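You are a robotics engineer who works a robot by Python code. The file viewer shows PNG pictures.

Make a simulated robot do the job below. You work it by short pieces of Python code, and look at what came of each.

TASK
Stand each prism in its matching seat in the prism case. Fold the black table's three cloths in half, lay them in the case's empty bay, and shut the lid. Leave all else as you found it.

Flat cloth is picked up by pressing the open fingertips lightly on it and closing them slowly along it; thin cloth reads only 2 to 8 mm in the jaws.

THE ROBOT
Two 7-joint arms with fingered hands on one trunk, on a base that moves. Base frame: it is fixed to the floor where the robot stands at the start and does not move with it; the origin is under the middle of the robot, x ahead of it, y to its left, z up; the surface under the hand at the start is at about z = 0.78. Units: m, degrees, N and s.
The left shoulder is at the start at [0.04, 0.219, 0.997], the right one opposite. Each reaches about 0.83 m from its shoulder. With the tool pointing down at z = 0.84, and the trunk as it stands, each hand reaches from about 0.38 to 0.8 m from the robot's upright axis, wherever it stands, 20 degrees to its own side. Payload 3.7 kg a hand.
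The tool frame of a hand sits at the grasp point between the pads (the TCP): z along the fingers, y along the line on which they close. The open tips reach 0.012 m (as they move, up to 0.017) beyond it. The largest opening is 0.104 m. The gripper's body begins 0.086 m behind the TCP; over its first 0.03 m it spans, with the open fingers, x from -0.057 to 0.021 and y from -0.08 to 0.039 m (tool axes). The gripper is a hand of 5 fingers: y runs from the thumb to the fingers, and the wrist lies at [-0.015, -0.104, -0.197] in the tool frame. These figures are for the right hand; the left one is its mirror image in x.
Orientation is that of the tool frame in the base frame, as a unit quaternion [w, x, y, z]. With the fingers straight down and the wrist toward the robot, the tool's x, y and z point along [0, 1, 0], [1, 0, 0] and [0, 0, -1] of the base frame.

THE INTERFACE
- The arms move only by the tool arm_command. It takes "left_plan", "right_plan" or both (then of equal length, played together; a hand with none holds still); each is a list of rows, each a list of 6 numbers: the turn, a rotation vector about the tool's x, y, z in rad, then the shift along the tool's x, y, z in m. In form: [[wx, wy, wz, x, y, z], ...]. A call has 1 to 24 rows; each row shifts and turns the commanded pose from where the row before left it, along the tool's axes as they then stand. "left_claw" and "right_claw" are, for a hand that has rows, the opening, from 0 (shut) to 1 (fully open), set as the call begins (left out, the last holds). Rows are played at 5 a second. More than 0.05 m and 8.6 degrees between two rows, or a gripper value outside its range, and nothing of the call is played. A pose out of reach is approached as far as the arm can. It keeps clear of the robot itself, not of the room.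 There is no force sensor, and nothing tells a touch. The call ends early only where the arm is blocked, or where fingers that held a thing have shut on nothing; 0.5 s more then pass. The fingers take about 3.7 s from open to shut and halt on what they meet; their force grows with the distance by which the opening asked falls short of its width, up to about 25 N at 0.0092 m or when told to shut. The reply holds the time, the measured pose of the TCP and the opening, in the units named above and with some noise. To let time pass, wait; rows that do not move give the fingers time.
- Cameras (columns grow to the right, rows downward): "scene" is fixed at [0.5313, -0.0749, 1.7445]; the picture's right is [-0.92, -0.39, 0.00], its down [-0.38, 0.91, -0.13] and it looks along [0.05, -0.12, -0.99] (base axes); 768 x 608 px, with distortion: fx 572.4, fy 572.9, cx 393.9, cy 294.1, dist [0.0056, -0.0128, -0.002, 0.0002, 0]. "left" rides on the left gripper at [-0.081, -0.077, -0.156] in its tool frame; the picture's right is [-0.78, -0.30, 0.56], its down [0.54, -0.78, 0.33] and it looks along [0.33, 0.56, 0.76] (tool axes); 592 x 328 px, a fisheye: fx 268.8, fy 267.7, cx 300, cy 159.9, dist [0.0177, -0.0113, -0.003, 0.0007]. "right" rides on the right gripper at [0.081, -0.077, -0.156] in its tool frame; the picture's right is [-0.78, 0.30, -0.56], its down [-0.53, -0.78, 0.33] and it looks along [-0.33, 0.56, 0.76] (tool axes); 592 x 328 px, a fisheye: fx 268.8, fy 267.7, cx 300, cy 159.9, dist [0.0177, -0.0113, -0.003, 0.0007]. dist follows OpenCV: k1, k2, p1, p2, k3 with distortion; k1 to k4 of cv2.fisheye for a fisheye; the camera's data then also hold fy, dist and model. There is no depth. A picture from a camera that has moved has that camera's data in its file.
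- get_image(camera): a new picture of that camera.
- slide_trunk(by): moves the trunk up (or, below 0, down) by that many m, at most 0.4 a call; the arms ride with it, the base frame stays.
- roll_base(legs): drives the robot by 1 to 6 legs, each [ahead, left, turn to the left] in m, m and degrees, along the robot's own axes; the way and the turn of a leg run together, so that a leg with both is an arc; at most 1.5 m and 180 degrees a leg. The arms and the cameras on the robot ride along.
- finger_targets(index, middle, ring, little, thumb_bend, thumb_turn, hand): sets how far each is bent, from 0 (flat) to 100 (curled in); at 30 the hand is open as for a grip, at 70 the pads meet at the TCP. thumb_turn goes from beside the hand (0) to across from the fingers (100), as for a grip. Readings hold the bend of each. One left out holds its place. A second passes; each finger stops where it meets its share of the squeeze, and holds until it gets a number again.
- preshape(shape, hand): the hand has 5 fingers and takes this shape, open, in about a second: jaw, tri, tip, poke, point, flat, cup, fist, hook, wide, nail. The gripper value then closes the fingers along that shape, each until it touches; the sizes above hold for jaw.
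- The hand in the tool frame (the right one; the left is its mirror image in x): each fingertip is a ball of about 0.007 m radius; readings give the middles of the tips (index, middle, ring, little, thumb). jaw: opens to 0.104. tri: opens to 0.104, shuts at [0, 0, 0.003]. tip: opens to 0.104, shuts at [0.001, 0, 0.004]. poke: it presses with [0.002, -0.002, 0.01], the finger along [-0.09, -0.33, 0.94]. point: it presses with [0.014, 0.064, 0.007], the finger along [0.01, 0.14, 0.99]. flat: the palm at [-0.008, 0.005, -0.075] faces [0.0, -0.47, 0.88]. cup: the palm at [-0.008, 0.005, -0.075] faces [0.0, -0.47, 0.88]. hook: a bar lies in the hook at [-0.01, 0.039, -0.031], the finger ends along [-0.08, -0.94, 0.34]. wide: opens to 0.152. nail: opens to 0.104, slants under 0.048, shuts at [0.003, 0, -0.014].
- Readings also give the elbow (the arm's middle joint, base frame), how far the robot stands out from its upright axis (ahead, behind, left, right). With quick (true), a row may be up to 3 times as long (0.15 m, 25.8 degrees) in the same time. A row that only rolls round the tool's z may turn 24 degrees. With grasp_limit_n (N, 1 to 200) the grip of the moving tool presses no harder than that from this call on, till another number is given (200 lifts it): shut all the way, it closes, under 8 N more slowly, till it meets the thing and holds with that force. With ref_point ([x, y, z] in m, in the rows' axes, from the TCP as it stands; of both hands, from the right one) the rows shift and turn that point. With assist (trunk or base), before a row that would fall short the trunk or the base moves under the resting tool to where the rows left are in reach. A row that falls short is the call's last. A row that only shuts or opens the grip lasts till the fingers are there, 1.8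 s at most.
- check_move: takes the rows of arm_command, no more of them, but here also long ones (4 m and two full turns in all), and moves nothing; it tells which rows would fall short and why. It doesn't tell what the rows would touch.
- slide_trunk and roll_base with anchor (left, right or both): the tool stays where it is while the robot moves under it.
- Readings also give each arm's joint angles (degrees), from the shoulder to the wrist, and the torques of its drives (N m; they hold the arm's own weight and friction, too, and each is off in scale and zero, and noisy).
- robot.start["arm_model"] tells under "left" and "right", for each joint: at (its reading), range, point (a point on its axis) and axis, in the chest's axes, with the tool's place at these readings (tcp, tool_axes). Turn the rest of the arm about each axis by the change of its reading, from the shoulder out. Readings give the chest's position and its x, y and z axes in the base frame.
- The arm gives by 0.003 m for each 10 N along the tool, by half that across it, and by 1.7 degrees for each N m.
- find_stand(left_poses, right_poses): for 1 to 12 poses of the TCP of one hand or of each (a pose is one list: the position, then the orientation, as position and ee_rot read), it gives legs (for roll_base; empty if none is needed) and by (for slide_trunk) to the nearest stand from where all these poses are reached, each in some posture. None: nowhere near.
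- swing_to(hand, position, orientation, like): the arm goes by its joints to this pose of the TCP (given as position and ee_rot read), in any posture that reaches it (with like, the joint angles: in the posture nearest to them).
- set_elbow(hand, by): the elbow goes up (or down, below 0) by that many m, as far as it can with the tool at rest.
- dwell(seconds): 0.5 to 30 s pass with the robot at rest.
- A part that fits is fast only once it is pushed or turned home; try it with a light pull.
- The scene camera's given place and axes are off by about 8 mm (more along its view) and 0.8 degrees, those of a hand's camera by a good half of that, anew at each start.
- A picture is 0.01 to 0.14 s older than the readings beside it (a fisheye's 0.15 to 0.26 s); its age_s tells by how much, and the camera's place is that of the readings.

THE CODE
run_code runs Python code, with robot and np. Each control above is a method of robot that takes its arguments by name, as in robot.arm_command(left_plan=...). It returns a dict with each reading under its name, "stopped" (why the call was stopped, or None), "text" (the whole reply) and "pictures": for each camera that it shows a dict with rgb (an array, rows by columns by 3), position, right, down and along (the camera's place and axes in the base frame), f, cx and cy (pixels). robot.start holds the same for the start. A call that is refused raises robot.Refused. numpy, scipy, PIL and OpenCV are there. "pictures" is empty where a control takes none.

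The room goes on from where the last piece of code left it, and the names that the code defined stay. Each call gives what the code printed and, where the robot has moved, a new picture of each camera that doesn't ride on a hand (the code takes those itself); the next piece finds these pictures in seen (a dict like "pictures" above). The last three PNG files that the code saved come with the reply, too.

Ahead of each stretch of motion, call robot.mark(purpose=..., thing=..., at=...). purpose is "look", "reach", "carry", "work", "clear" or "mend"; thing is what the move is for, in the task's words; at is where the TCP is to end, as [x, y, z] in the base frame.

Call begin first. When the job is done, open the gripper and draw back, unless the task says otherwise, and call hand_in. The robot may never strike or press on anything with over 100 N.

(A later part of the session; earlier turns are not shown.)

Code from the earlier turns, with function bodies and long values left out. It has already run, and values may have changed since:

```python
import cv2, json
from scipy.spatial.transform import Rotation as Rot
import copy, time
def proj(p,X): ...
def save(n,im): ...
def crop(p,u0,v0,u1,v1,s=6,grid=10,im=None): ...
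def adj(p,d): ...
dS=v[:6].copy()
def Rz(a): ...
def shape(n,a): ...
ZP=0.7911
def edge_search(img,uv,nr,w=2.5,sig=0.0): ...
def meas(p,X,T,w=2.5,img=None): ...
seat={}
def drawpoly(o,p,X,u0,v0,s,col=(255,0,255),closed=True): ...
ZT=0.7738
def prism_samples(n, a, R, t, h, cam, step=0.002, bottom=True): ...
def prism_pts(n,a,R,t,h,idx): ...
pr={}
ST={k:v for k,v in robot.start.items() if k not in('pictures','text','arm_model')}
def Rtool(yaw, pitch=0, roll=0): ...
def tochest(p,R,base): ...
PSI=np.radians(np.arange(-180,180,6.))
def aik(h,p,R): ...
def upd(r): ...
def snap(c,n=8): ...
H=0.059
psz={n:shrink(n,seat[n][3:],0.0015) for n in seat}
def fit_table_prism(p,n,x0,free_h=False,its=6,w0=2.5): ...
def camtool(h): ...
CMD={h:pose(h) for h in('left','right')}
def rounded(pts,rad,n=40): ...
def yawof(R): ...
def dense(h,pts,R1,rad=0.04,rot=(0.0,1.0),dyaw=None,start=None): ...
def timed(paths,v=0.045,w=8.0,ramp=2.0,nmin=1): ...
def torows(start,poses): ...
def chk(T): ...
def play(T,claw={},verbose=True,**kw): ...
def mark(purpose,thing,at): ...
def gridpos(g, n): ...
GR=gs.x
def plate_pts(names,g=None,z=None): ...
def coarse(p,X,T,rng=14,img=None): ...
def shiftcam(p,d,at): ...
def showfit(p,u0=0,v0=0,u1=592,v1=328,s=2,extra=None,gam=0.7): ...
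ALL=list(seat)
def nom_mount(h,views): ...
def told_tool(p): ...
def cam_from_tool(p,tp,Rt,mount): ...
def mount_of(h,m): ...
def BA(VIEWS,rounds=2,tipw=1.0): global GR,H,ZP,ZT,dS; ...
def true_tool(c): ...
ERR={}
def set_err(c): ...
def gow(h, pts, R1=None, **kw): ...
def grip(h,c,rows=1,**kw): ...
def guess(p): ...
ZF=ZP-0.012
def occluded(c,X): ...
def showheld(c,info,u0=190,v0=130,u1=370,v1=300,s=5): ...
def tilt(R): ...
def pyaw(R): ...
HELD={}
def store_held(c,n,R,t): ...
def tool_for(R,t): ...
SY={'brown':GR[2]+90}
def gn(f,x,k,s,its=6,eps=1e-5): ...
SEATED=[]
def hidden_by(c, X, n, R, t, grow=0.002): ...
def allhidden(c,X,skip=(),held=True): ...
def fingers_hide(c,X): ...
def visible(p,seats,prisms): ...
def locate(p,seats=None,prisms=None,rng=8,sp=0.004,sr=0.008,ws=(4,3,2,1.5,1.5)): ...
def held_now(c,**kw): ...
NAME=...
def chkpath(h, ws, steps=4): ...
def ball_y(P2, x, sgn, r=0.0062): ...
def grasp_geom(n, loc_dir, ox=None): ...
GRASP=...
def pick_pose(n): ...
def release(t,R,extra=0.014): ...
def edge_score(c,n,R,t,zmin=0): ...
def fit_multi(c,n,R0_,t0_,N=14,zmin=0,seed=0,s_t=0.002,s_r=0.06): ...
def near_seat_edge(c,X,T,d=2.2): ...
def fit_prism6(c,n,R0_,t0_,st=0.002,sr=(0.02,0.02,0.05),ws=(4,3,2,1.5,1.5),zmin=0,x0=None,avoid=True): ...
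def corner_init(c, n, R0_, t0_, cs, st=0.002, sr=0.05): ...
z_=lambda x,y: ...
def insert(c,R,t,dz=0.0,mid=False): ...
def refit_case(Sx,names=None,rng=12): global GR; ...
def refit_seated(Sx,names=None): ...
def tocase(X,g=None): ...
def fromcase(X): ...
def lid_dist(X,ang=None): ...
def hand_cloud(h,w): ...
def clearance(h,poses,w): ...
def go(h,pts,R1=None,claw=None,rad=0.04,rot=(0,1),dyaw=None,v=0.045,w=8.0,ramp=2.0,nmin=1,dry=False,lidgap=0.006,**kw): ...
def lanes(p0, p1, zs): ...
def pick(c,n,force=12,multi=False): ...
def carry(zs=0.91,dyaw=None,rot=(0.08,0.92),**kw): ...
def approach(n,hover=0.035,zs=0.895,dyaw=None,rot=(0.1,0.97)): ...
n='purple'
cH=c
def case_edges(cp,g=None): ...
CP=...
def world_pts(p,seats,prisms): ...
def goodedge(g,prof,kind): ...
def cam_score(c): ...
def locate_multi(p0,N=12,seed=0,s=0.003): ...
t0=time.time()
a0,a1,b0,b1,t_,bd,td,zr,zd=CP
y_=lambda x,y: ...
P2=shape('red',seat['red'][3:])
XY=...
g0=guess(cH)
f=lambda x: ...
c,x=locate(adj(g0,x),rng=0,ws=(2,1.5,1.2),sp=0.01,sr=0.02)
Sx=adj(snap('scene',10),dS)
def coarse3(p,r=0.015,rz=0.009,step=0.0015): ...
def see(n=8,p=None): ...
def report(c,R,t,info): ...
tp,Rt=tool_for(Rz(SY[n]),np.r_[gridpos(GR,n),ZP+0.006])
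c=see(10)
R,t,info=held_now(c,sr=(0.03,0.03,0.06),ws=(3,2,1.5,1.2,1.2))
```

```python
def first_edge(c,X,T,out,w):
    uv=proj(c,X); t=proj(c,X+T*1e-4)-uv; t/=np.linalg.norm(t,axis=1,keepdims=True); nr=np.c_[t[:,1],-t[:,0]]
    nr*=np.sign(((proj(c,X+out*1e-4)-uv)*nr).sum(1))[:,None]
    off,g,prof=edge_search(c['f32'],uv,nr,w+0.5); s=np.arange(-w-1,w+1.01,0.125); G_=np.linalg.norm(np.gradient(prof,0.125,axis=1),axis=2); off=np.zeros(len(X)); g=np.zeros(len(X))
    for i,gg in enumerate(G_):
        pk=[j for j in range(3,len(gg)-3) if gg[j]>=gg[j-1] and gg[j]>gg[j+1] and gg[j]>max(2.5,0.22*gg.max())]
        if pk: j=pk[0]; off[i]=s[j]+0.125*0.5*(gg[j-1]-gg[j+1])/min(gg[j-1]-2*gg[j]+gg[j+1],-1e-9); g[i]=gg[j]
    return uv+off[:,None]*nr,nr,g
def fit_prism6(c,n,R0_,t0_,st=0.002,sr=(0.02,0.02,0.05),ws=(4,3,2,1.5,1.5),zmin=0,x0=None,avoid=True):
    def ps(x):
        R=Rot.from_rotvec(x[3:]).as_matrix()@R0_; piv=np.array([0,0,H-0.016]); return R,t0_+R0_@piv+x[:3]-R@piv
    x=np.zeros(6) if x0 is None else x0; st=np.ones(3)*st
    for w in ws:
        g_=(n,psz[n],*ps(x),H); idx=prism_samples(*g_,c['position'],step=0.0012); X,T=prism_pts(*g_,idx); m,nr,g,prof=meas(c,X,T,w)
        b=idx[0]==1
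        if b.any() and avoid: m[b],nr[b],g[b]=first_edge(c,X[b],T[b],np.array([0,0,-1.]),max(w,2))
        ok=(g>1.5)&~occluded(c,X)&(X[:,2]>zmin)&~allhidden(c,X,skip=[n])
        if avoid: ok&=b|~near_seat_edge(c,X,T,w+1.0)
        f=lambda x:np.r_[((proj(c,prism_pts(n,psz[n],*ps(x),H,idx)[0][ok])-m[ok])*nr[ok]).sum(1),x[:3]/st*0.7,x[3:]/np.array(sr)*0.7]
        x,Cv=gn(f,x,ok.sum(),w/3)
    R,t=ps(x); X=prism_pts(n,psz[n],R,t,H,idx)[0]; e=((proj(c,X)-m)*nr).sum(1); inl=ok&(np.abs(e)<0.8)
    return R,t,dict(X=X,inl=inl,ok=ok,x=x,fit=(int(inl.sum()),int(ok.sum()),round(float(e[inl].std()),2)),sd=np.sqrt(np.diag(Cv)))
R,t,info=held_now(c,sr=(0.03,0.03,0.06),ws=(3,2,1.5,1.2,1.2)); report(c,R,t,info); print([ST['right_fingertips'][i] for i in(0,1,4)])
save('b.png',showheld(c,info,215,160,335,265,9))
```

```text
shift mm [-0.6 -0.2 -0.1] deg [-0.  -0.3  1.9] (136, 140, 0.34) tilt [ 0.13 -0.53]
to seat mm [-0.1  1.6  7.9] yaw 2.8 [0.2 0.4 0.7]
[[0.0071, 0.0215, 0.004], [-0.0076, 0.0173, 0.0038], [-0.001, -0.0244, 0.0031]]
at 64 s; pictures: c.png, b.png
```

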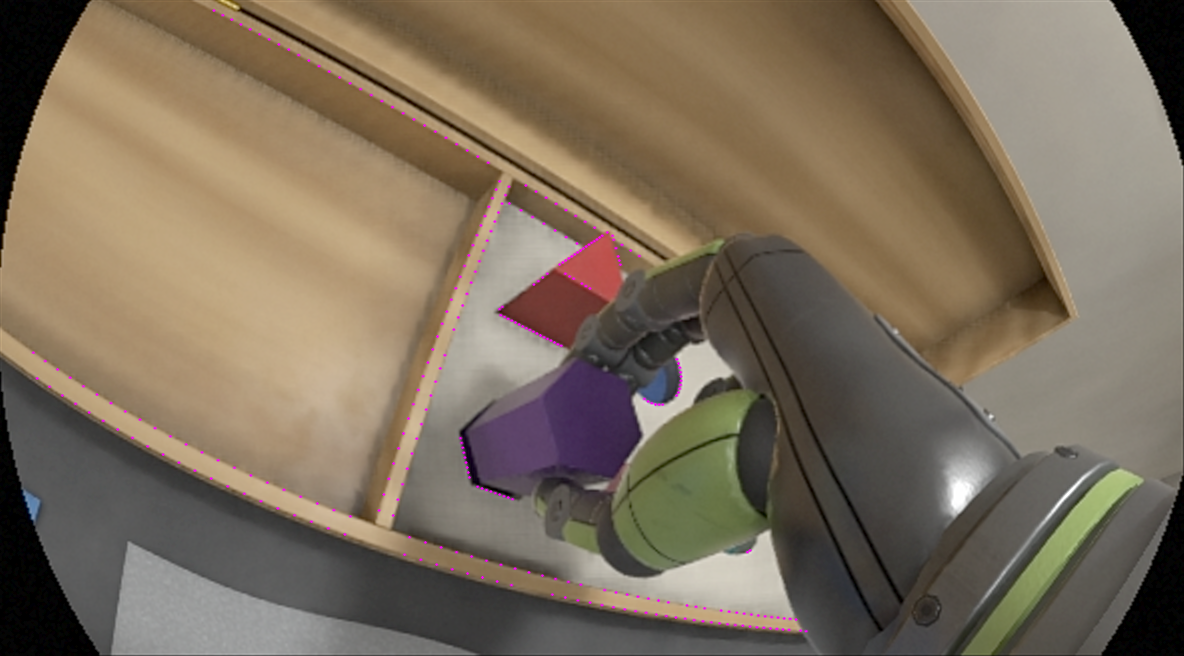

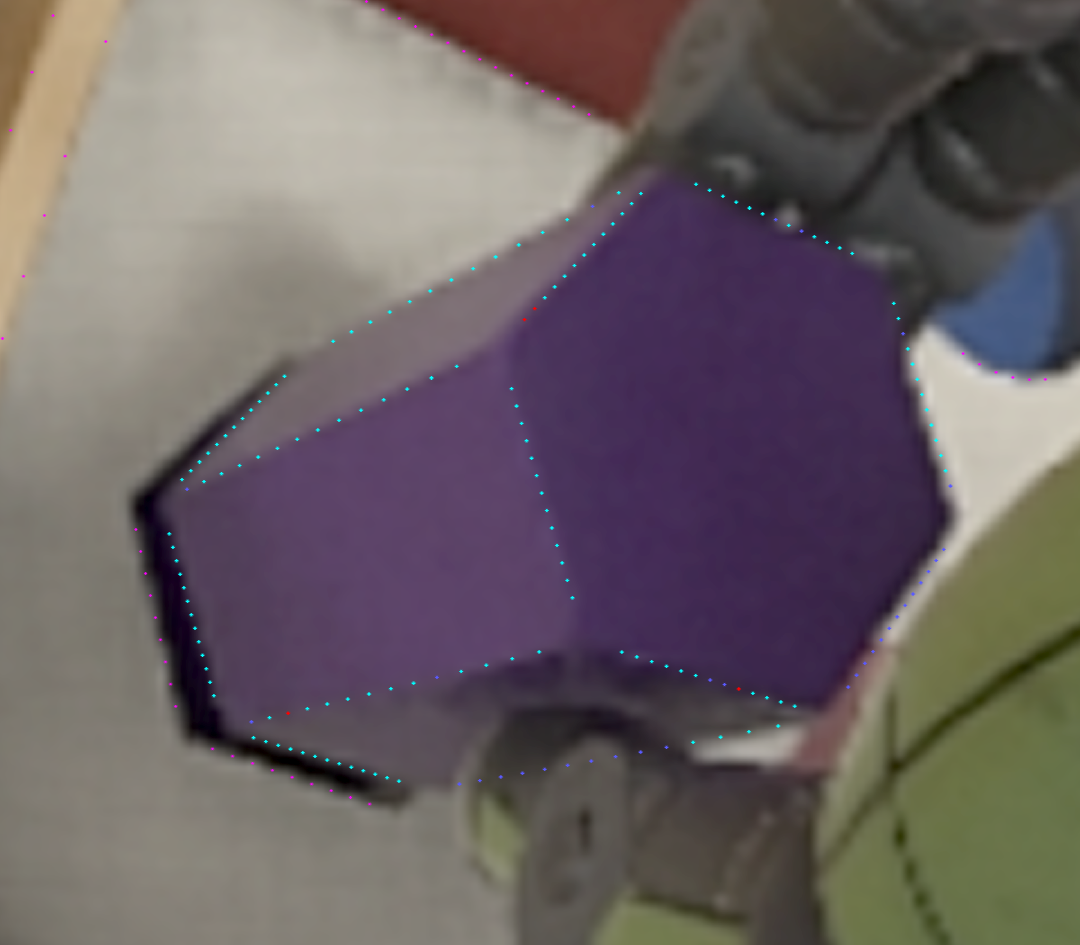

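```python
def insert(c,R,t,dz=0.0,mid=False,dyaw=0):
    n=HELD['n']; store_held(c,n,R,t); set_err(c)
    yaw=SY[n] if n!='blue' else pyaw(R); sr=(0.03,0.03,0.05 if n!='blue' else 1e-4)
    tp,Rt=tool_for(Rz(yaw+dyaw),np.r_[gridpos(GR,n),ZF+dz]); z0=t[2]-ZF
    mark('carry',NAME[n],tp); z1=max(z0-0.006,0.016)
    legs=[[tp+[0,0,z1],tp+[0,0,0.007]],[tp]] if mid else [[tp+[0,0,z1],tp]]
    for i,l in enumerate(legs):
        gow('right',l,Rt,rad=0.002,rot=(0,0.3),v=0.007,ramp=1.5)
        p=snap('right',8); c,x=locate(guess(p),rng=0,ws=(3,2,1.5,1.2)); print('score',round(cam_score(c),2))
        R,t,info=held_now(c,zmin=ZP+0.001,ws=(3,2,1.5,1.2),sr=sr); d=t-np.r_[gridpos(GR,n),ZF]; print('to seat floor mm',np.round(d*1e3,1),'yaw',round(pyaw(R)-yaw,1))
        save('a.png',showheld(c,info,210,150,340,280,7))
        if i<len(legs)-1 and (d[2]>0.0098 or np.abs(tilt(R)).max()>2.5): print('NOT ENTERED'); return c,R,t,False
    set_err(c); ok=d[2]<0.003 and np.abs(d[:2]).max()<0.003 and np.abs(tilt(R)).max()<3
    print('seated' if ok else 'CHECK'); return c,R,t,ok
c,R,t,ok=insert(c,R,t,mid=True,dyaw=-0.8)
```

```text
held in tool mm [ 4.9 -2.1 45.7] axis [-1.4  2.3]
err mm [ 2.2 10.3  1.3] deg [0.71 0.36 1.12]
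lid clearance mm 86 at 3
right rows 4 at [ 0.6576 -0.1155  0.8372] off mm [-2.  -0.9  4. ] deg [ 0.2 -0.1  0.1] open 0.0281 t 65.2
score 0.55
shift mm [0.4 1.3 1.3] deg [ 3.9 -0.6 -0.3] (95, 99, 0.28) tilt [-0.47 -3.87]
to seat floor mm [1.6 6.5 9.3] yaw -1.8
NOT ENTERED
at 65 s; pictures: scene, a.png
```

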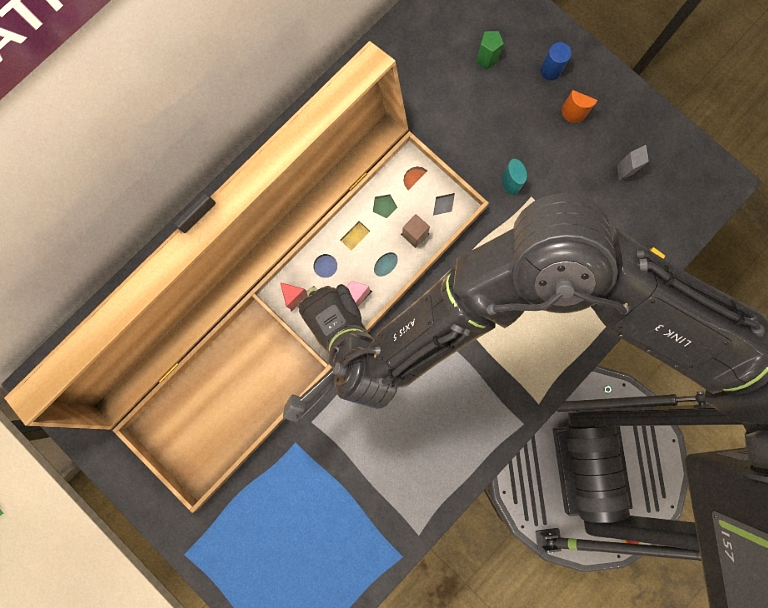

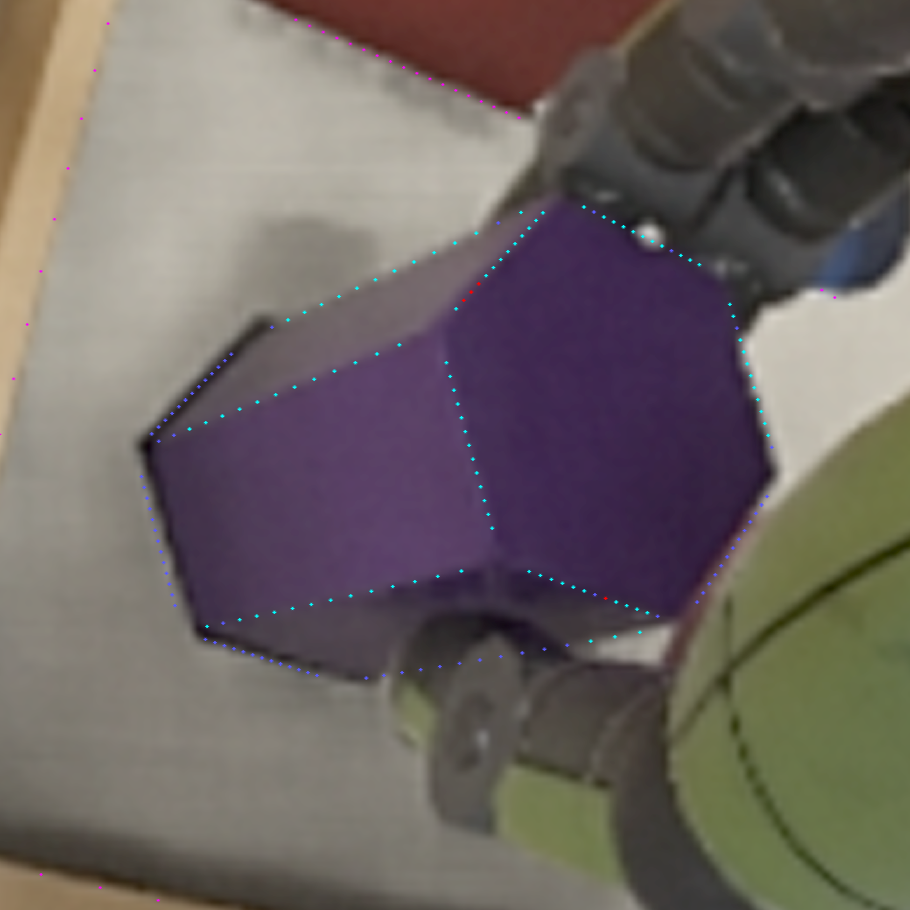

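```python
c=see(12); R,t,info=held_now(c,sr=(0.08,0.08,0.08),st=0.003,ws=(3,2,1.5,1.2,1.2),zmin=ZP+0.001); report(c,R,t,info); print([ST['right_fingertips'][i] for i in(0,1,4)],ST['right_joint angles'])
P2=shape(n,psz[n]); B=np.c_[P2,0*P2[:,0]]@R.T+t; print(np.round((tocase(B)-[0,0,ZP])*1e3,1)); print(np.round(shape(n,seat[n][3:])*1e3,1))
o=showheld(c,info,215,160,335,265,9); P2=shape(n,seat[n][3:]); drawpoly(o,c,np.c_[P2,0*P2[:,0]]@Rz(GR[2]).T+np.r_[gridpos(GR,n),ZP],215,160,9,(0,255,0)); save('b.png',o)
```

```text
cam scores [0.74 0.74 0.55 0.52 0.43] (293, 312, 329, 0.31)
err mm [0.9 7.8 2.2] deg [0.52 0.4  0.22]
shift mm [0.2 1.7 1.7] deg [ 4.3 -0.4 -0.5] (94, 100, 0.28) tilt [-0.34 -4.11]
to seat mm [-0.8  2.3 -2.4] yaw -2.2 [0.2 0.8 0.9]
[[0.0071, 0.0215, 0.004], [-0.0076, 0.0173, 0.0038], [-0.0002, -0.024, 0.0031]] [-66.1, 146.6, 28.8, 86.3, 73.9, -61.1, 120.1]
[[ 16.9  11.5  -2.1]
 [ -0.7  22.6  -0.9]
 [-19.2  12.9  -1.2]
 [-20.   -7.9  -2.6]
 [ -2.4 -19.   -3.8]
 [ 16.   -9.3  -3.5]]
[[ 19.6  11.3]
 [  0.   22.6]
 [-19.6  11.3]
 [-19.6 -11.3]
 [ -0.  -22.6]
 [ 19.6 -11.3]]
at 65 s; pictures: c.png, b.png
```

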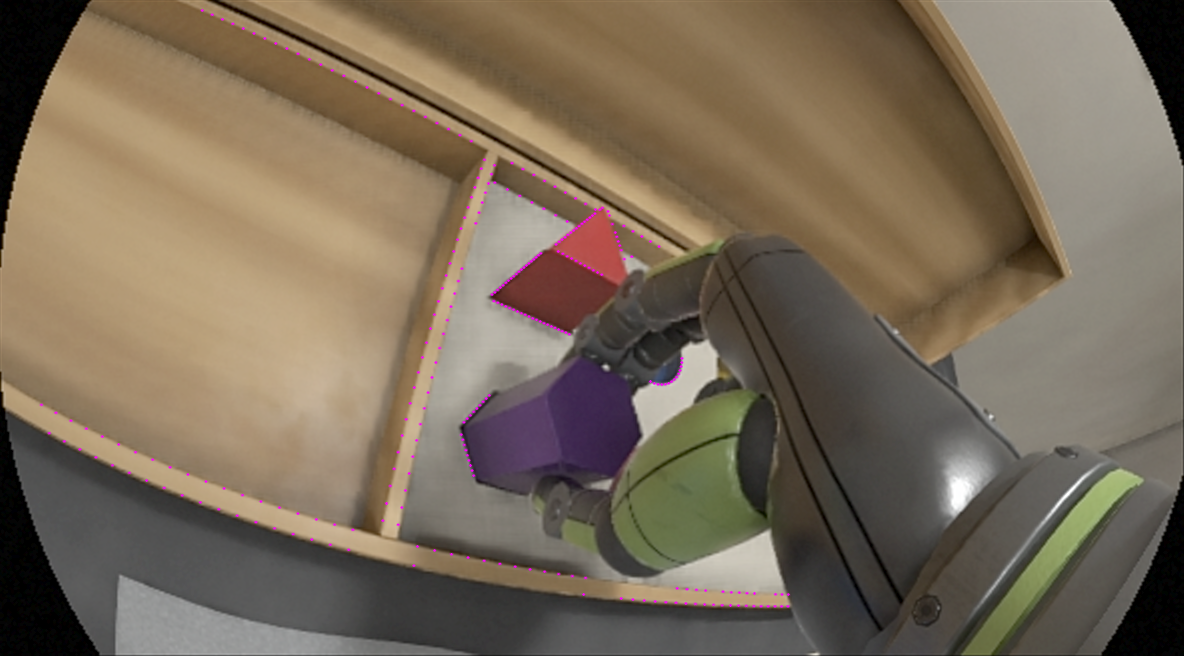

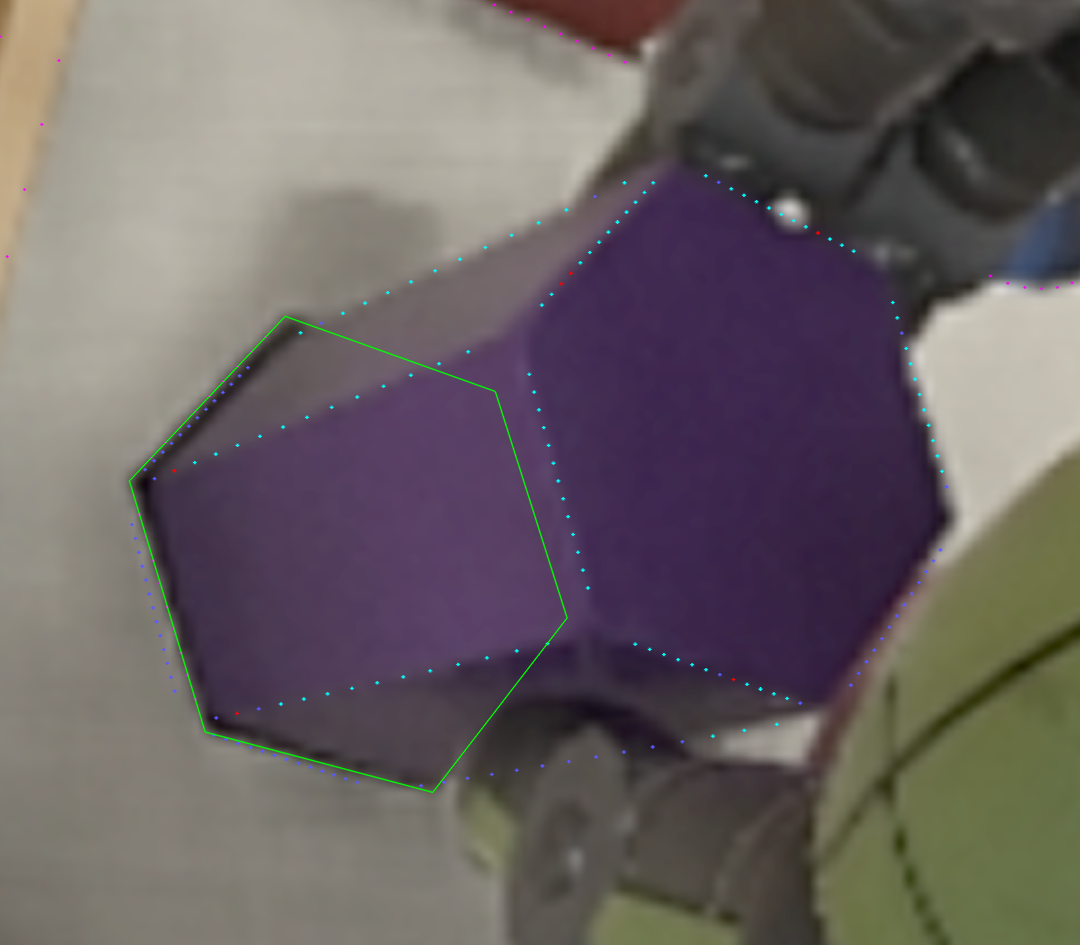

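```python
R,t,info=held_now(c,sr=(0.08,0.08,0.08),st=0.003,ws=(3,2,1.5,1.2,1.2)); report(c,R,t,info)
P2=shape(n,psz[n]); B=np.c_[P2,0*P2[:,0]]@R.T+t; print(np.round((tocase(B)-[0,0,ZP])*1e3,1))
o=showheld(c,info,222,180,282,255,14,); o2=crop(c,222,180,282,255,14,0); o2=np.clip(255*(o2/140.)**0.8,0,255).astype(np.uint8); save('b.png',np.hstack([o2,o]))
print(ST['right_joint torques'])
```

```text
shift mm [0.5 0.4 0.5] deg [ 3.1 -0.8 -0.1] (116, 142, 0.38) tilt [-0.75 -2.96]
to seat mm [-0.2  0.1 -3.7] yaw -1.8 [0.2 0.5 0.7]
[[ 18.2   9.8  -3.3]
 [  0.5  20.8  -2.6]
 [-17.9  11.   -3. ]
 [-18.6  -9.8  -4.1]
 [ -0.9 -20.8  -4.8]
 [ 17.5 -11.   -4.4]]
[15.1, 1.56, 2.96, -3.14, -0.7, -0.63, -0.04]
at 65 s; pictures: c.png, b.png
```

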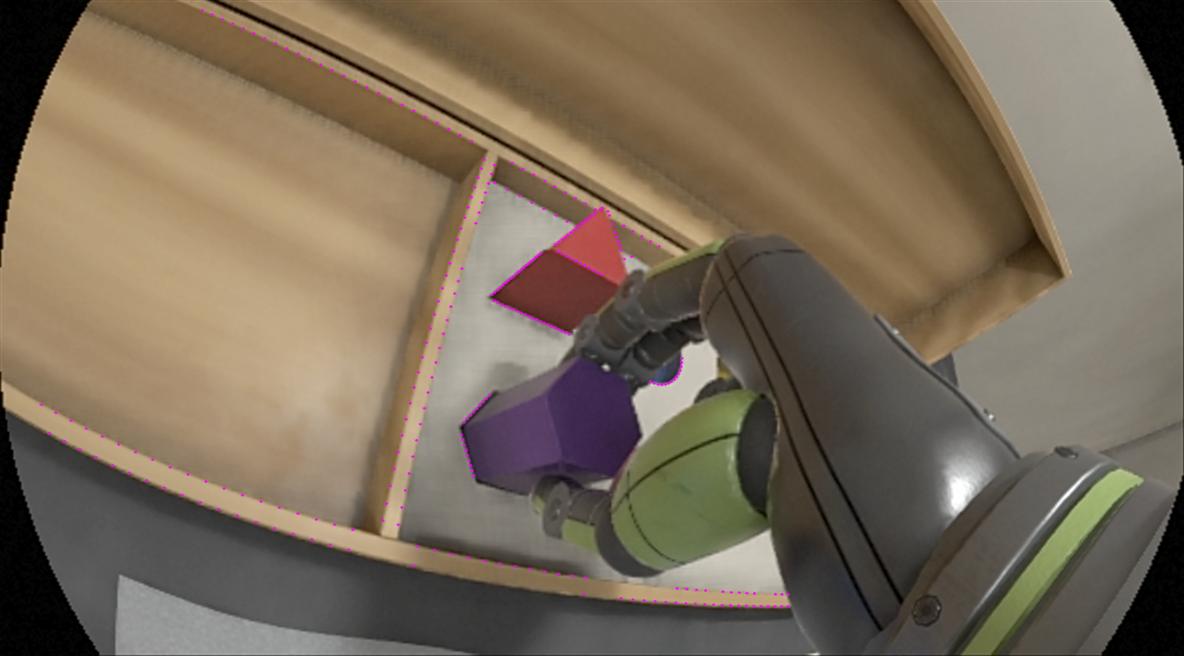

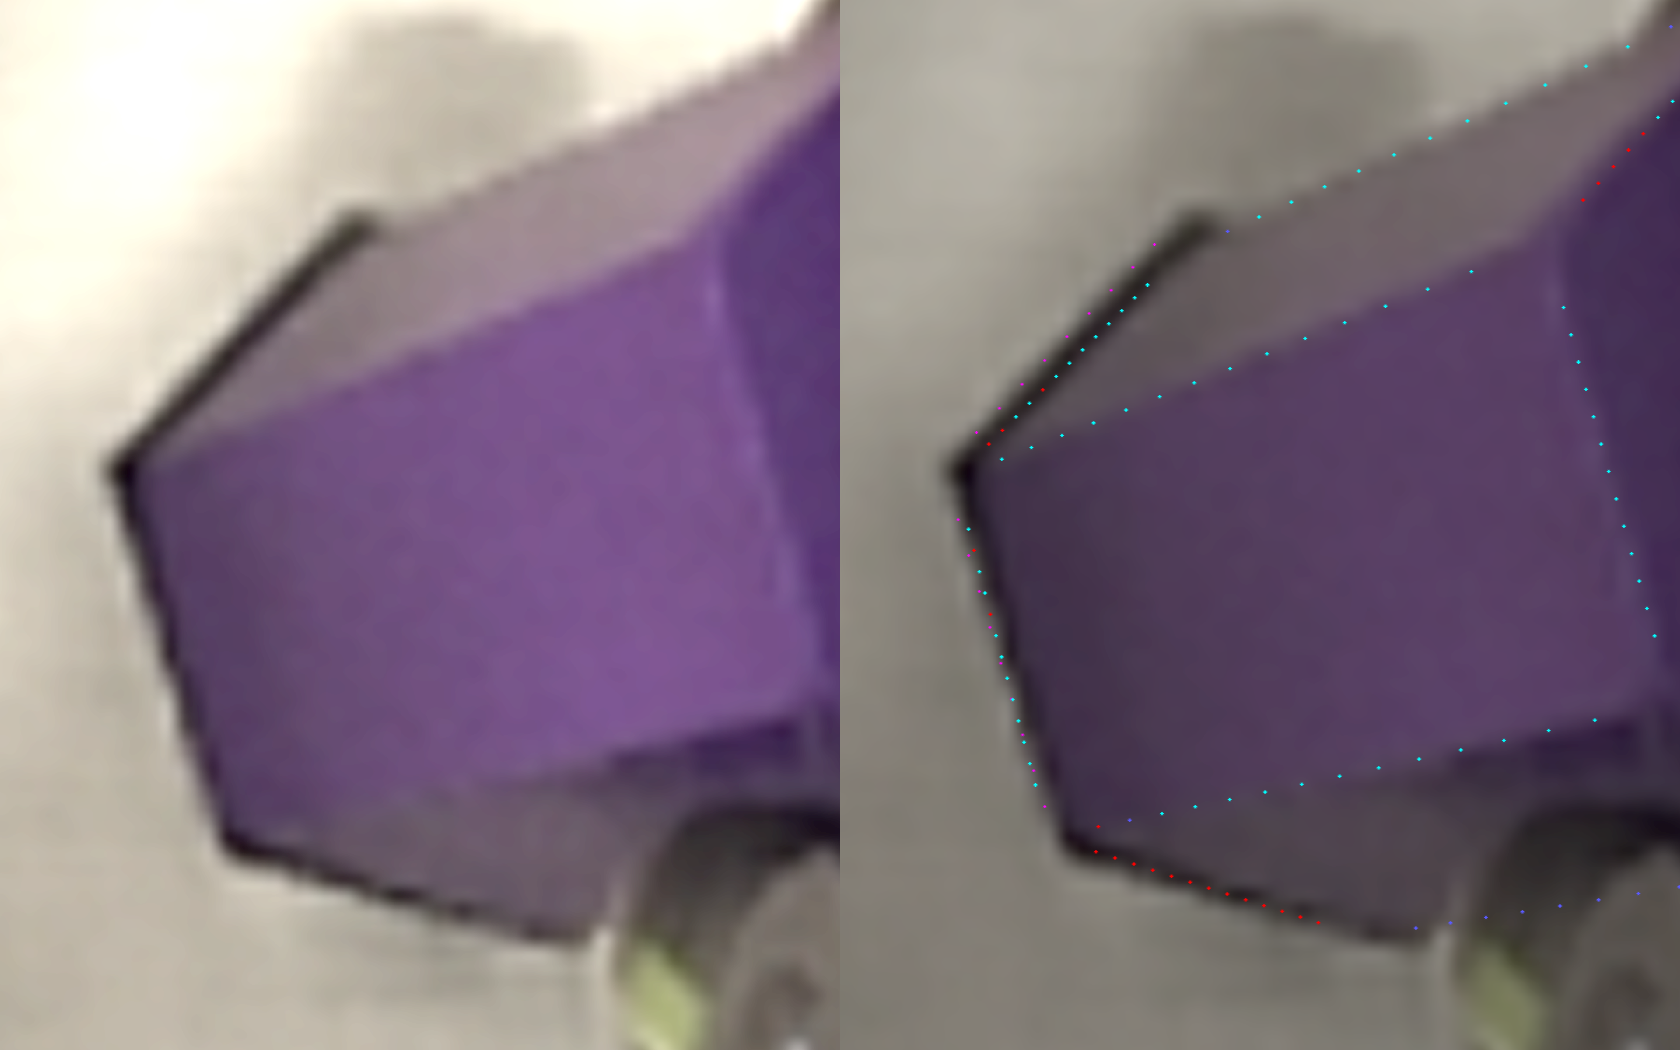

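```python
gp=t+R@[0,0,0.044]; d=np.r_[gridpos(GR,n),ZF+0.044]-gp; print(d)
p0=CMD['right'][0]; mark('carry',NAME[n],p0+d+ERR['right'][0])
go('right',[p0+[d[0],d[1],-0.002],p0+d+[0,0,0.001]],rad=0.001,v=0.004,ramp=1)
c=see(10); R,t,info=held_now(c,sr=(0.08,0.08,0.08),st=0.003,ws=(3,2,1.5,1.2,1.2),zmin=ZP+0.001); report(c,R,t,info); print(ST['right_joint angles'])
```

```text
[ 0.0007  0.0022 -0.0083]
lid clearance mm 85 at 3
Traceback (most recent call last):
  File "code48", line 4, in <module>
    go('right',[p0+[d[0],d[1],-0.002],p0+d+[0,0,0.001]],rad=0.001,v=0.004,ramp=1)
    ~~^^^^^^^^^^^^^^^^^^^^^^^^^^^^^^^^^^^^^^^^^^^^^^^^^^^^^^^^^^^^^^^^^^^^^^^^^^^
  File "code33", line 35, in go
    if 'every row is in reach' not in c: raise RuntimeError(c)
                                         ^^^^^^^^^^^^^^^^^^^^^
RuntimeError: right hand would fall short: row 1, 3 (row 1: joint 1, 2 at its end (1 is at the shoulder); short by 0.004 m and 0.0 degrees; another posture of the arm reaches the last pose; with assist the robot looks for a place from which the rows are in reach)
at 65 s; pictures: scene
```

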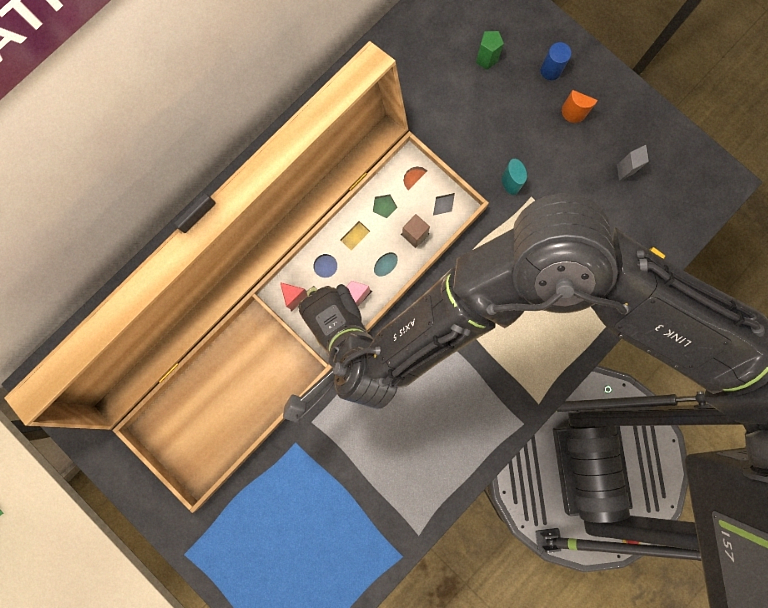

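```python
mark('carry',NAME[n],CMD['right'][0]+ERR['right'][0]-[0,0,0.008])
z0=ST['right_position'][2]; r=upd(robot.slide_trunk(by=-0.008)); print(ST['right_position'],ST['right_position'][2]-z0,ST['right_joint angles'],ST['right_opening'])
for h in CMD: CMD[h]=(CMD[h][0]-[0,0,0.008],CMD[h][1])
c=see(10); R,t,info=held_now(c,sr=(0.08,0.08,0.08),st=0.003,ws=(3,2,1.5,1.2,1.2),zmin=ZP+0.002); report(c,R,t,info)
```

```text
[0.658, -0.1157, 0.8289] -0.008300000000000085 [-66.3, 146.6, 28.9, 86.1, 73.9, -61.2, 120.0] 0.0273
cam scores [0.72 0.72 0.55 0.55 0.45] (286, 304, 322, 0.32)
err mm [1.3 7.8 2.1] deg [0.45 0.39 0.18]
shift mm [0.3 2.2 2.2] deg [ 4.2 -0.1  0.2] (91, 96, 0.28) tilt [-0.1  -3.98]
to seat mm [ -0.5   2.7 -10. ] yaw -1.6 [0.3 0.8 1. ]
at 66 s; pictures: scene, b.png, c.png
```

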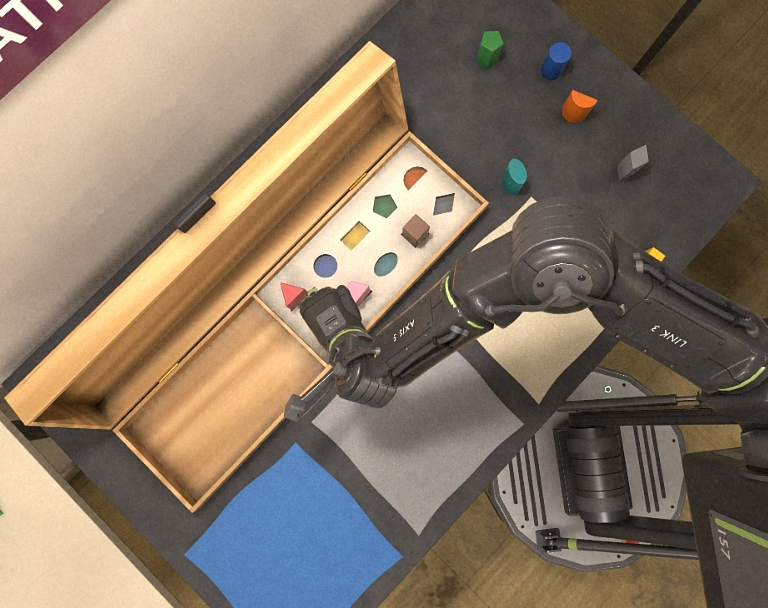

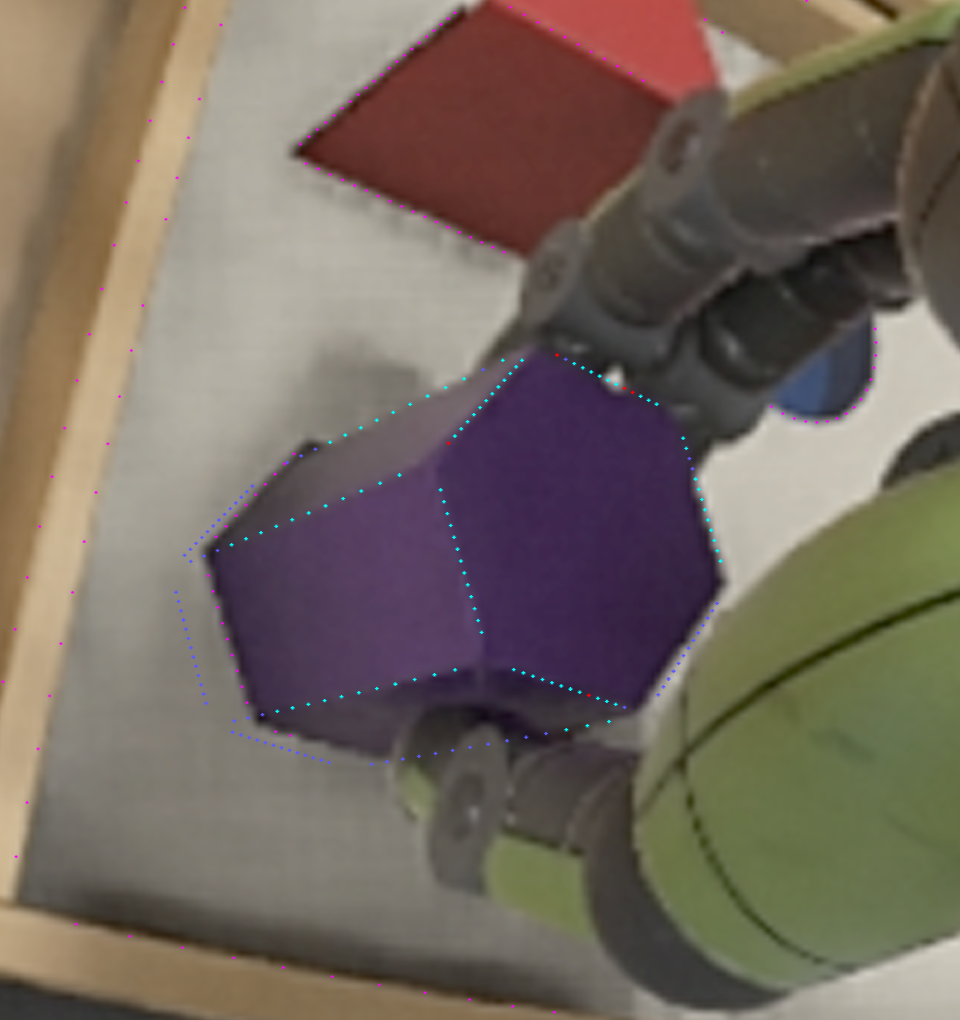

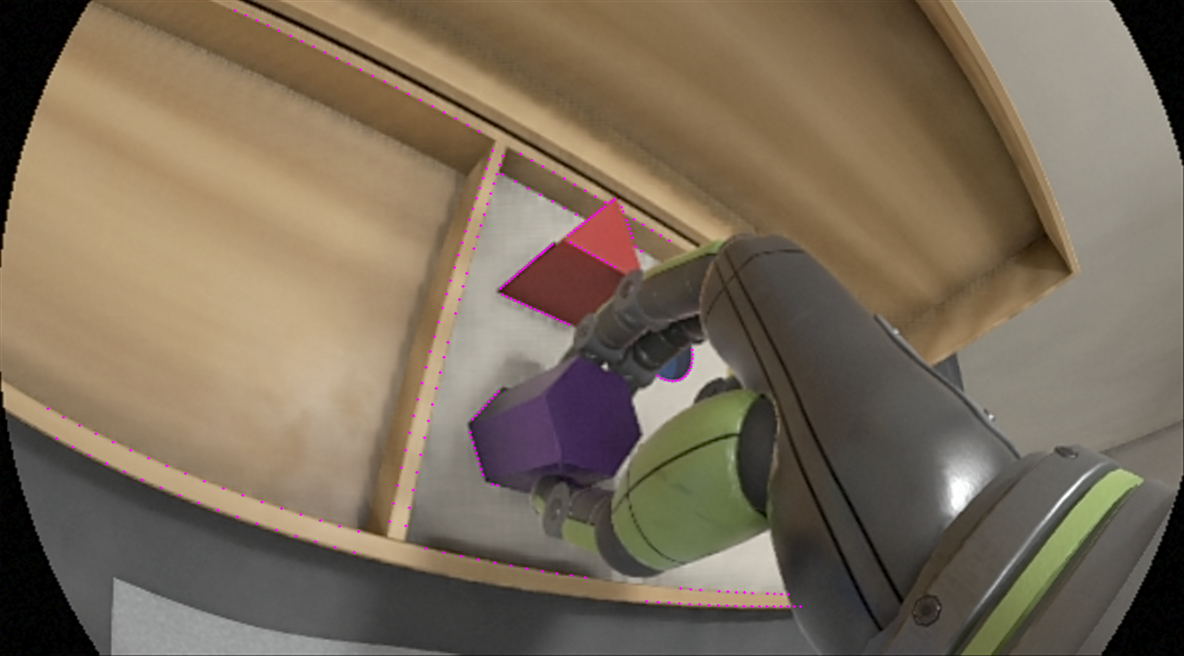

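```python
t=np.r_[gridpos(GR,n),ZF]; release(t,Rz(GR[2]-1),0.018)
def chkpath(h,ws):
    p,R=CMD[h]; y=yawof(R); ps=[]
    for p1,y1 in ws:
        k=max(1,int(abs(y1-y)/25)+1,int(np.linalg.norm(np.array(p1)-p)/0.15)+1)
        for f in np.arange(1,k+1)/k: ps.append((p+(np.array(p1)-p)*f,Rtool(y+(y1-y)*f)))
        p=np.array(p1); y=y1
    t=robot.check_move(**{h+'_plan':torows(CMD[h],ps)})['text'].split('\n'); return len(ps),t[0]
cur=CMD['right'][0]; y0=yawof(CMD['right'][1])
for n,a,b in[('yellow',72.8,68),('grey',26.7,12.5),('teal',41,-22),('green',-30,-22)]:
    P=pr[n][:2]; Sx=gridpos(GR,n)
    print(n,chkpath('right',[(np.r_[cur[:2],.89],y0),(np.r_[P,.89],a),(np.r_[P,.82],a),(np.r_[P,.91],a),(np.r_[Sx,.91],b),(np.r_[Sx,.826],b)]))
tp,Rt,w=pick_pose('yellow'); print(tp,yawof(Rt),w)
base=(*ST['chest position'][:2],ST['robot x, y, heading'][2],ST['chest position'][2])
Q,mg,el=aik('right',*tochest(tp,Rt,base))
for i in range(2):
    for k in np.where(mg[i,0]>0)[0]: print(i,int(np.degrees(PSI[k])),int(mg[i,0,k]),np.round(Q[i,0,k]),el[k])
```

```text
opening 0.0468 tips [[0.0083, 0.0309, 0.0039], [-0.0078, 0.031, 0.0039], [0.0, -0.0319, 0.0033]] t 67.5
yellow (13, 'right hand would fall short: row 13 (row 13: joint 1, 5 at its end (1 is at the shoulder); short by 0.022 m and 0.0 degrees; another posture of the arm reaches the last pose; with assist the robot looks for a place from which the rows are in reach)')
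grey (11, 'every row is in reach')
teal (11, 'every row is in reach')
green (11, 'every row is in reach')
[ 0.2062 -0.39    0.8202] 72.82886641240202 0.04371566711257622
0 -72 1 [-65.  11.  77. 127. 102. -94. -82.] [-0.2378 -0.2963 -0.1346]
0 -66 6 [ -60.   10.   79.  127.  100. -100.  -81.] [-0.2262 -0.2906 -0.1589]
0 -59 9 [ -55.    9.   81.  127.   98. -105.  -80.] [-0.2121 -0.2858 -0.182 ]
0 -54 4 [ -49.    8.   83.  127.   96. -111.  -79.] [-0.1958 -0.2821 -0.2038]
0 90 3 [  77.   43.  116.  127.  -96. -112.  139.] [ 0.2529 -0.4464 -0.058 ]
0 96 8 [  83.   45.  114.  127.  -98. -106.  140.] [ 0.2493 -0.4548 -0.032 ]
0 102 14 [  90.   47.  112.  127. -100. -101.  141.] [ 0.243  -0.4623 -0.0064]
0 108 17 [  97.   49.  110.  127. -102.  -95.  142.] [ 0.234  -0.4691  0.0187]
0 114 17 [ 105.   50.  107.  127. -104.  -90.  143.] [ 0.2224 -0.4748  0.043 ]
0 119 17 [ 113.   52.  104.  127. -106.  -85.  145.] [ 0.2083 -0.4796  0.0661]
0 126 17 [ 121.   53.  101.  127. -109.  -79.  146.] [ 0.192  -0.4833  0.0879]
0 132 17 [ 129.   54.   97.  127. -112.  -74.  148.] [ 0.1735 -0.4859  0.1081]
0 138 17 [ 138.   54.   93.  127. -115.  -69.  151.] [ 0.1531 -0.4873  0.1264]
0 144 17 [ 147.   54.   89.  127. -118.  -64.  153.] [ 0.131  -0.4877  0.1428]
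0 150 14 [ 156.   54.   85.  127. -122.  -59.  156.] [ 0.1074 -0.4868  0.1569]
0 156 5 [ 164.   53.   81.  127. -126.  -55.  160.] [ 0.0827 -0.4849  0.1687]
1 -174 2 [  23.  134. -113.  127. -160.  -38. -169.] [-0.0493 -0.4591  0.1888]
1 -150 2 [  48.  143. -117.  127.  161.  -37. -132.] [-0.1474 -0.4231  0.1569]
1 -144 1 [  53.  146. -118.  127.  153.  -39. -124.] [-0.1686 -0.4128  0.1428]
1 126 6 [ -59.  127.  -79.  127. -109.  -79.  146.] [ 0.192  -0.4833  0.0879]
1 132 15 [ -51.  126.  -83.  127. -112.  -74.  148.] [ 0.1735 -0.4859  0.1081]
1 138 17 [ -42.  126.  -87.  127. -115.  -69.  151.] [ 0.1531 -0.4873  0.1264]
1 144 17 [ -33.  126.  -91.  127. -118.  -64.  153.] [ 0.131  -0.4877  0.1428]
1 150 15 [ -24.  126.  -95.  127. -122.  -59.  156.] [ 0.1074 -0.4868  0.1569]
1 156 11 [ -16.  127.  -99.  127. -126.  -55.  160.] [ 0.0827 -0.4849  0.1687]
1 162 7 [  -7.  128. -103.  127. -131.  -50.  165.] [ 0.057  -0.4818  0.178 ]
1 168 2 [   1.  129. -106.  127. -137.  -46.  170.] [ 0.0307 -0.4776  0.1848]
at 68 s; pictures: scene
```

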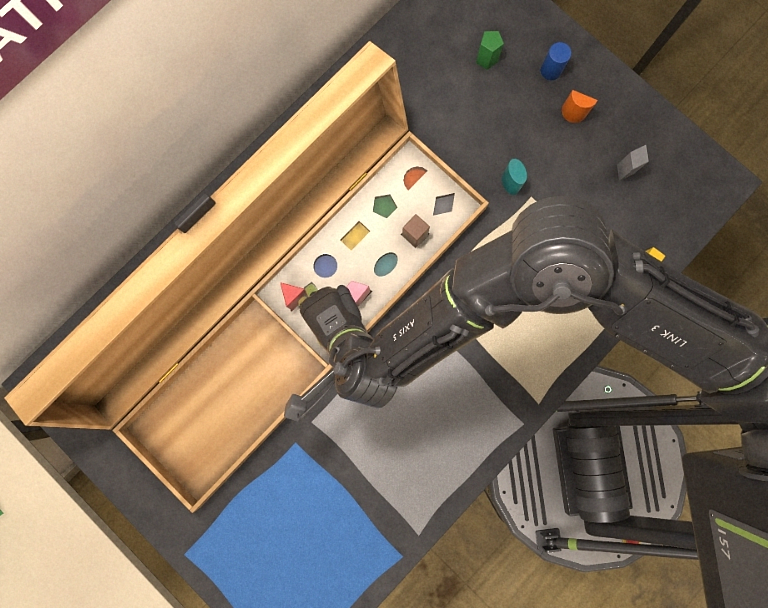

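```python
n='yellow'; P=pr[n][:2]; Sx=gridpos(GR,n); a,b=72.8,68
pre=[(np.r_[cur[:2],.89],y0),(np.r_[P,.89],a),(np.r_[P,.82],a),(np.r_[P,.91],a)]
for via in([.42,-.40,.91,72],[.42,-.40,.91,40],[.45,-.35,.91,30],[.4,-.28,.91,60],[.4,-.28,.91,30],[.35,-.3,.91,90],[.45,-.3,.91,95],[.42,-.45,.91,50],[.45,-.33,.96,70]):
    print(via,chkpath('right',pre+[(via[:3],via[3]),(np.r_[Sx,.91],b),(np.r_[Sx,.826],b)]))
Q,mg,el=aik('right',*tochest(np.r_[Sx,.828],Rtool(68),base))
for i in range(2):
    for k in np.where(mg[i,0]>0)[0][::2]: print(i,int(np.degrees(PSI[k])),int(mg[i,0,k]),np.round(Q[i,0,k]),el[k])
```

```text
[0.42, -0.4, 0.91, 72] (13, 'right hand would fall short: row 13 (row 13: joint 1, 5 at its end (1 is at the shoulder); short by 0.022 m and 0.0 degrees; another posture of the arm reaches the last pose; with assist the robot looks for a place from which the rows are in reach)')
[0.42, -0.4, 0.91, 40] (13, 'right hand would fall short: row 13 (row 13: joint 1, 5 at its end (1 is at the shoulder); short by 0.022 m and 0.0 degrees; another posture of the arm reaches the last pose; with assist the robot looks for a place from which the rows are in reach)')
[0.45, -0.35, 0.91, 30] (13, 'right hand would fall short: row 13 (row 13: joint 1, 5 at its end (1 is at the shoulder); short by 0.022 m and 0.0 degrees; another posture of the arm reaches the last pose; with assist the robot looks for a place from which the rows are in reach)')
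[0.4, -0.28, 0.91, 60] (13, 'right hand would fall short: row 13 (row 13: joint 1, 5 at its end (1 is at the shoulder); short by 0.022 m and 0.0 degrees; another posture of the arm reaches the last pose; with assist the robot looks for a place from which the rows are in reach)')
[0.4, -0.28, 0.91, 30] (13, 'right hand would fall short: row 13 (row 13: joint 1, 5 at its end (1 is at the shoulder); short by 0.022 m and 0.0 degrees; another posture of the arm reaches the last pose; with assist the robot looks for a place from which the rows are in reach)')
[0.35, -0.3, 0.91, 90] (14, 'right hand would fall short: row 14 (row 14: joint 1, 5 at its end (1 is at the shoulder); short by 0.022 m and 0.0 degrees; another posture of the arm reaches the last pose; with assist the robot looks for a place from which the rows are in reach)')
[0.45, -0.3, 0.91, 95] (13, 'right hand would fall short: row 13 (row 13: joint 1, 5 at its end (1 is at the shoulder); short by 0.022 m and 0.0 degrees; another posture of the arm reaches the last pose; with assist the robot looks for a place from which the rows are in reach)')
[0.42, -0.45, 0.91, 50] (14, 'right hand would fall short: row 14 (row 14: joint 1, 5 at its end (1 is at the shoulder); short by 0.022 m and 0.0 degrees; another posture of the arm reaches the last pose; with assist the robot looks for a place from which the rows are in reach)')
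[0.45, -0.33, 0.96, 70] (13, 'right hand would fall short: row 13 (row 13: joint 1, 5 at its end (1 is at the shoulder); short by 0.022 m and 0.0 degrees; another posture of the arm reaches the last pose; with assist the robot looks for a place from which the rows are in reach)')
0 -126 4 [ 104.   64. -139.   54.  159.  -52.  -81.] [ 0.1879 -0.4987  0.0214]
0 -114 18 [  94.   68. -119.   54.  145.  -55.  -75.] [ 0.1765 -0.5052 -0.0001]
0 -102 32 [ 80.  69. -96.  54. 132. -59. -70.] [ 0.1683 -0.508  -0.0237]
0 -90 39 [ 66.  69. -71.  54. 119. -63. -66.] [ 0.1634 -0.507  -0.0484]
0 -78 39 [ 54.  66. -50.  54. 108. -68. -64.] [ 0.1623 -0.5022 -0.0731]
0 -66 39 [ 46.  62. -32.  54.  97. -74. -63.] [ 0.1648 -0.4938 -0.0967]
0 -54 35 [ 42.  57. -17.  54.  86. -80. -63.] [ 0.171  -0.4822 -0.1182]
0 -42 29 [ 40.  52.  -5.  54.  76. -85. -63.] [ 0.1804 -0.468  -0.1366]
0 -29 24 [ 40.  47.   6.  54.  65. -90. -65.] [ 0.1929 -0.4516 -0.1512]
0 -18 19 [ 41.  42.  16.  54.  54. -95. -68.] [ 0.2076 -0.434  -0.1613]
0 -6 15 [  44.   37.   25.   54.   43. -100.  -72.] [ 0.2242 -0.4157 -0.1665]
0 6 11 [  47.   32.   34.   54.   32. -103.  -77.] [ 0.2417 -0.3976 -0.1665]
0 18 9 [  51.   28.   43.   54.   20. -105.  -82.] [ 0.2594 -0.3806 -0.1613]
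0 29 8 [  55.   25.   52.   54.    8. -107.  -88.] [ 0.2767 -0.3652 -0.1512]
0 42 8 [  60.   22.   61.   54.   -5. -107.  -93.] [ 0.2926 -0.3524 -0.1366]
0 54 9 [  65.   20.   70.   54.  -17. -106.  -99.] [ 0.3066 -0.3424 -0.1182]
0 66 11 [  70.   18.   79.   54.  -29. -104. -105.] [ 0.318  -0.3359 -0.0967]
0 78 14 [  75.   17.   88.   54.  -40. -101. -109.] [ 0.3263 -0.3331 -0.0731]
0 90 18 [  81.   18.   97.   54.  -52.  -96. -113.] [ 0.3311 -0.3342 -0.0484]
0 102 23 [  86.   19.  106.   54.  -62.  -92. -116.] [ 0.3323 -0.339  -0.0237]
0 114 28 [  92.   21.  115.   54.  -73.  -86. -119.] [ 0.3297 -0.3473 -0.0001]
0 126 22 [  96.   23.  124.   54.  -83.  -81. -120.] [ 0.3236 -0.3589  0.0214]
0 138 13 [ 101.   26.  133.   54.  -94.  -75. -120.] [ 0.3141 -0.3732  0.0398]
0 150 5 [ 105.   30.  142.   54. -105.  -70. -119.] [ 0.3017 -0.3895  0.0544]
at 68 s; pictures: scene
```

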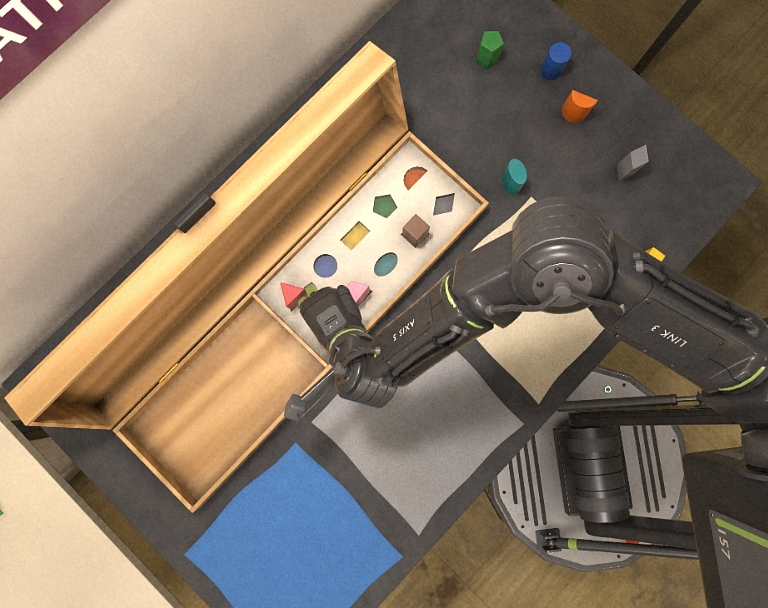

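```python
n='grey'; a=psz[n]; d=np.degrees(np.arctan2(a[0],a[1])); o,w,P2=grasp_geom(n,d,0.0); print(d,np.round(P2*1e3,1))
top=P2[P2[:,1]>0][:,0].mean(); ox=0.0002-top+np.sign(top)*0.0009; GRASP[n]=(d,ox); print(ox,np.round(grasp_geom(n,d,ox)[2]*1e3,1))
def approach(n,hover=0.035,zs=0.895,dyaw=None,rot=(0.1,0.97)):
    tp,Rt,w=pick_pose(n); hp=np.r_[tp[:2],ZT+H+hover]; p0=CMD['right'][0].copy()
    mark('reach',NAME[n],hp); L=lanes(p0,hp,zs)
    go('right',L,Rt,claw=(w+0.022)/0.104,rad=[0.035,0.08,0.035] if len(L)>3 else 0.035,rot=rot,dyaw=dyaw); ERR['right']=(np.zeros(3),np.eye(3))
    print(ST['right_joint angles'],ST['right_elbow'])
    Sx=adj(snap('scene',8),dS); free=[m for m in ALL if m not in SEATED]
    if len(free)>2: refit_case(Sx,free,rng=0)
    refit_seated(Sx,SEATED[-1:])
    c=see(); save('a.png',showfit(c)); return c
c=approach('grey')
```

```text
34.41404530959757 [[ -9.6  13.5]
 [ 20.4  13.5]
 [  9.6 -14.5]
 [-20.4 -14.5]]
-0.004304846933203618 [[-13.9  13.5]
 [ 16.1  13.5]
 [  5.3 -14.5]
 [-24.7 -14.5]]
lid clearance mm 79 at 0
right rows 17 at [ 0.2774 -0.5505  0.868 ] off mm [-1.  -2.8  0.3] deg [ 0.6 -0.4 -0.1] open 0.0485 t 72.9
[-52.4, 22.6, 96.2, 103.3, 91.1, -95.7, -52.9] [-0.0181, -0.441, 0.9458]
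case moved [ 0. -0.] -0.0 VW [ 0. -0.] 317 0.08
purple off seat [ 0.5 -1.7] -0.4 (65, 65, 0.18)
cam scores [0.75 0.75 0.75 0.75 0.53] (540, 565, 590, 0.27)
err mm [-1.9 -4.7 -2.3] deg [ 0.39 -0.74 -0.08]
at 73 s; pictures: scene, a.png
```

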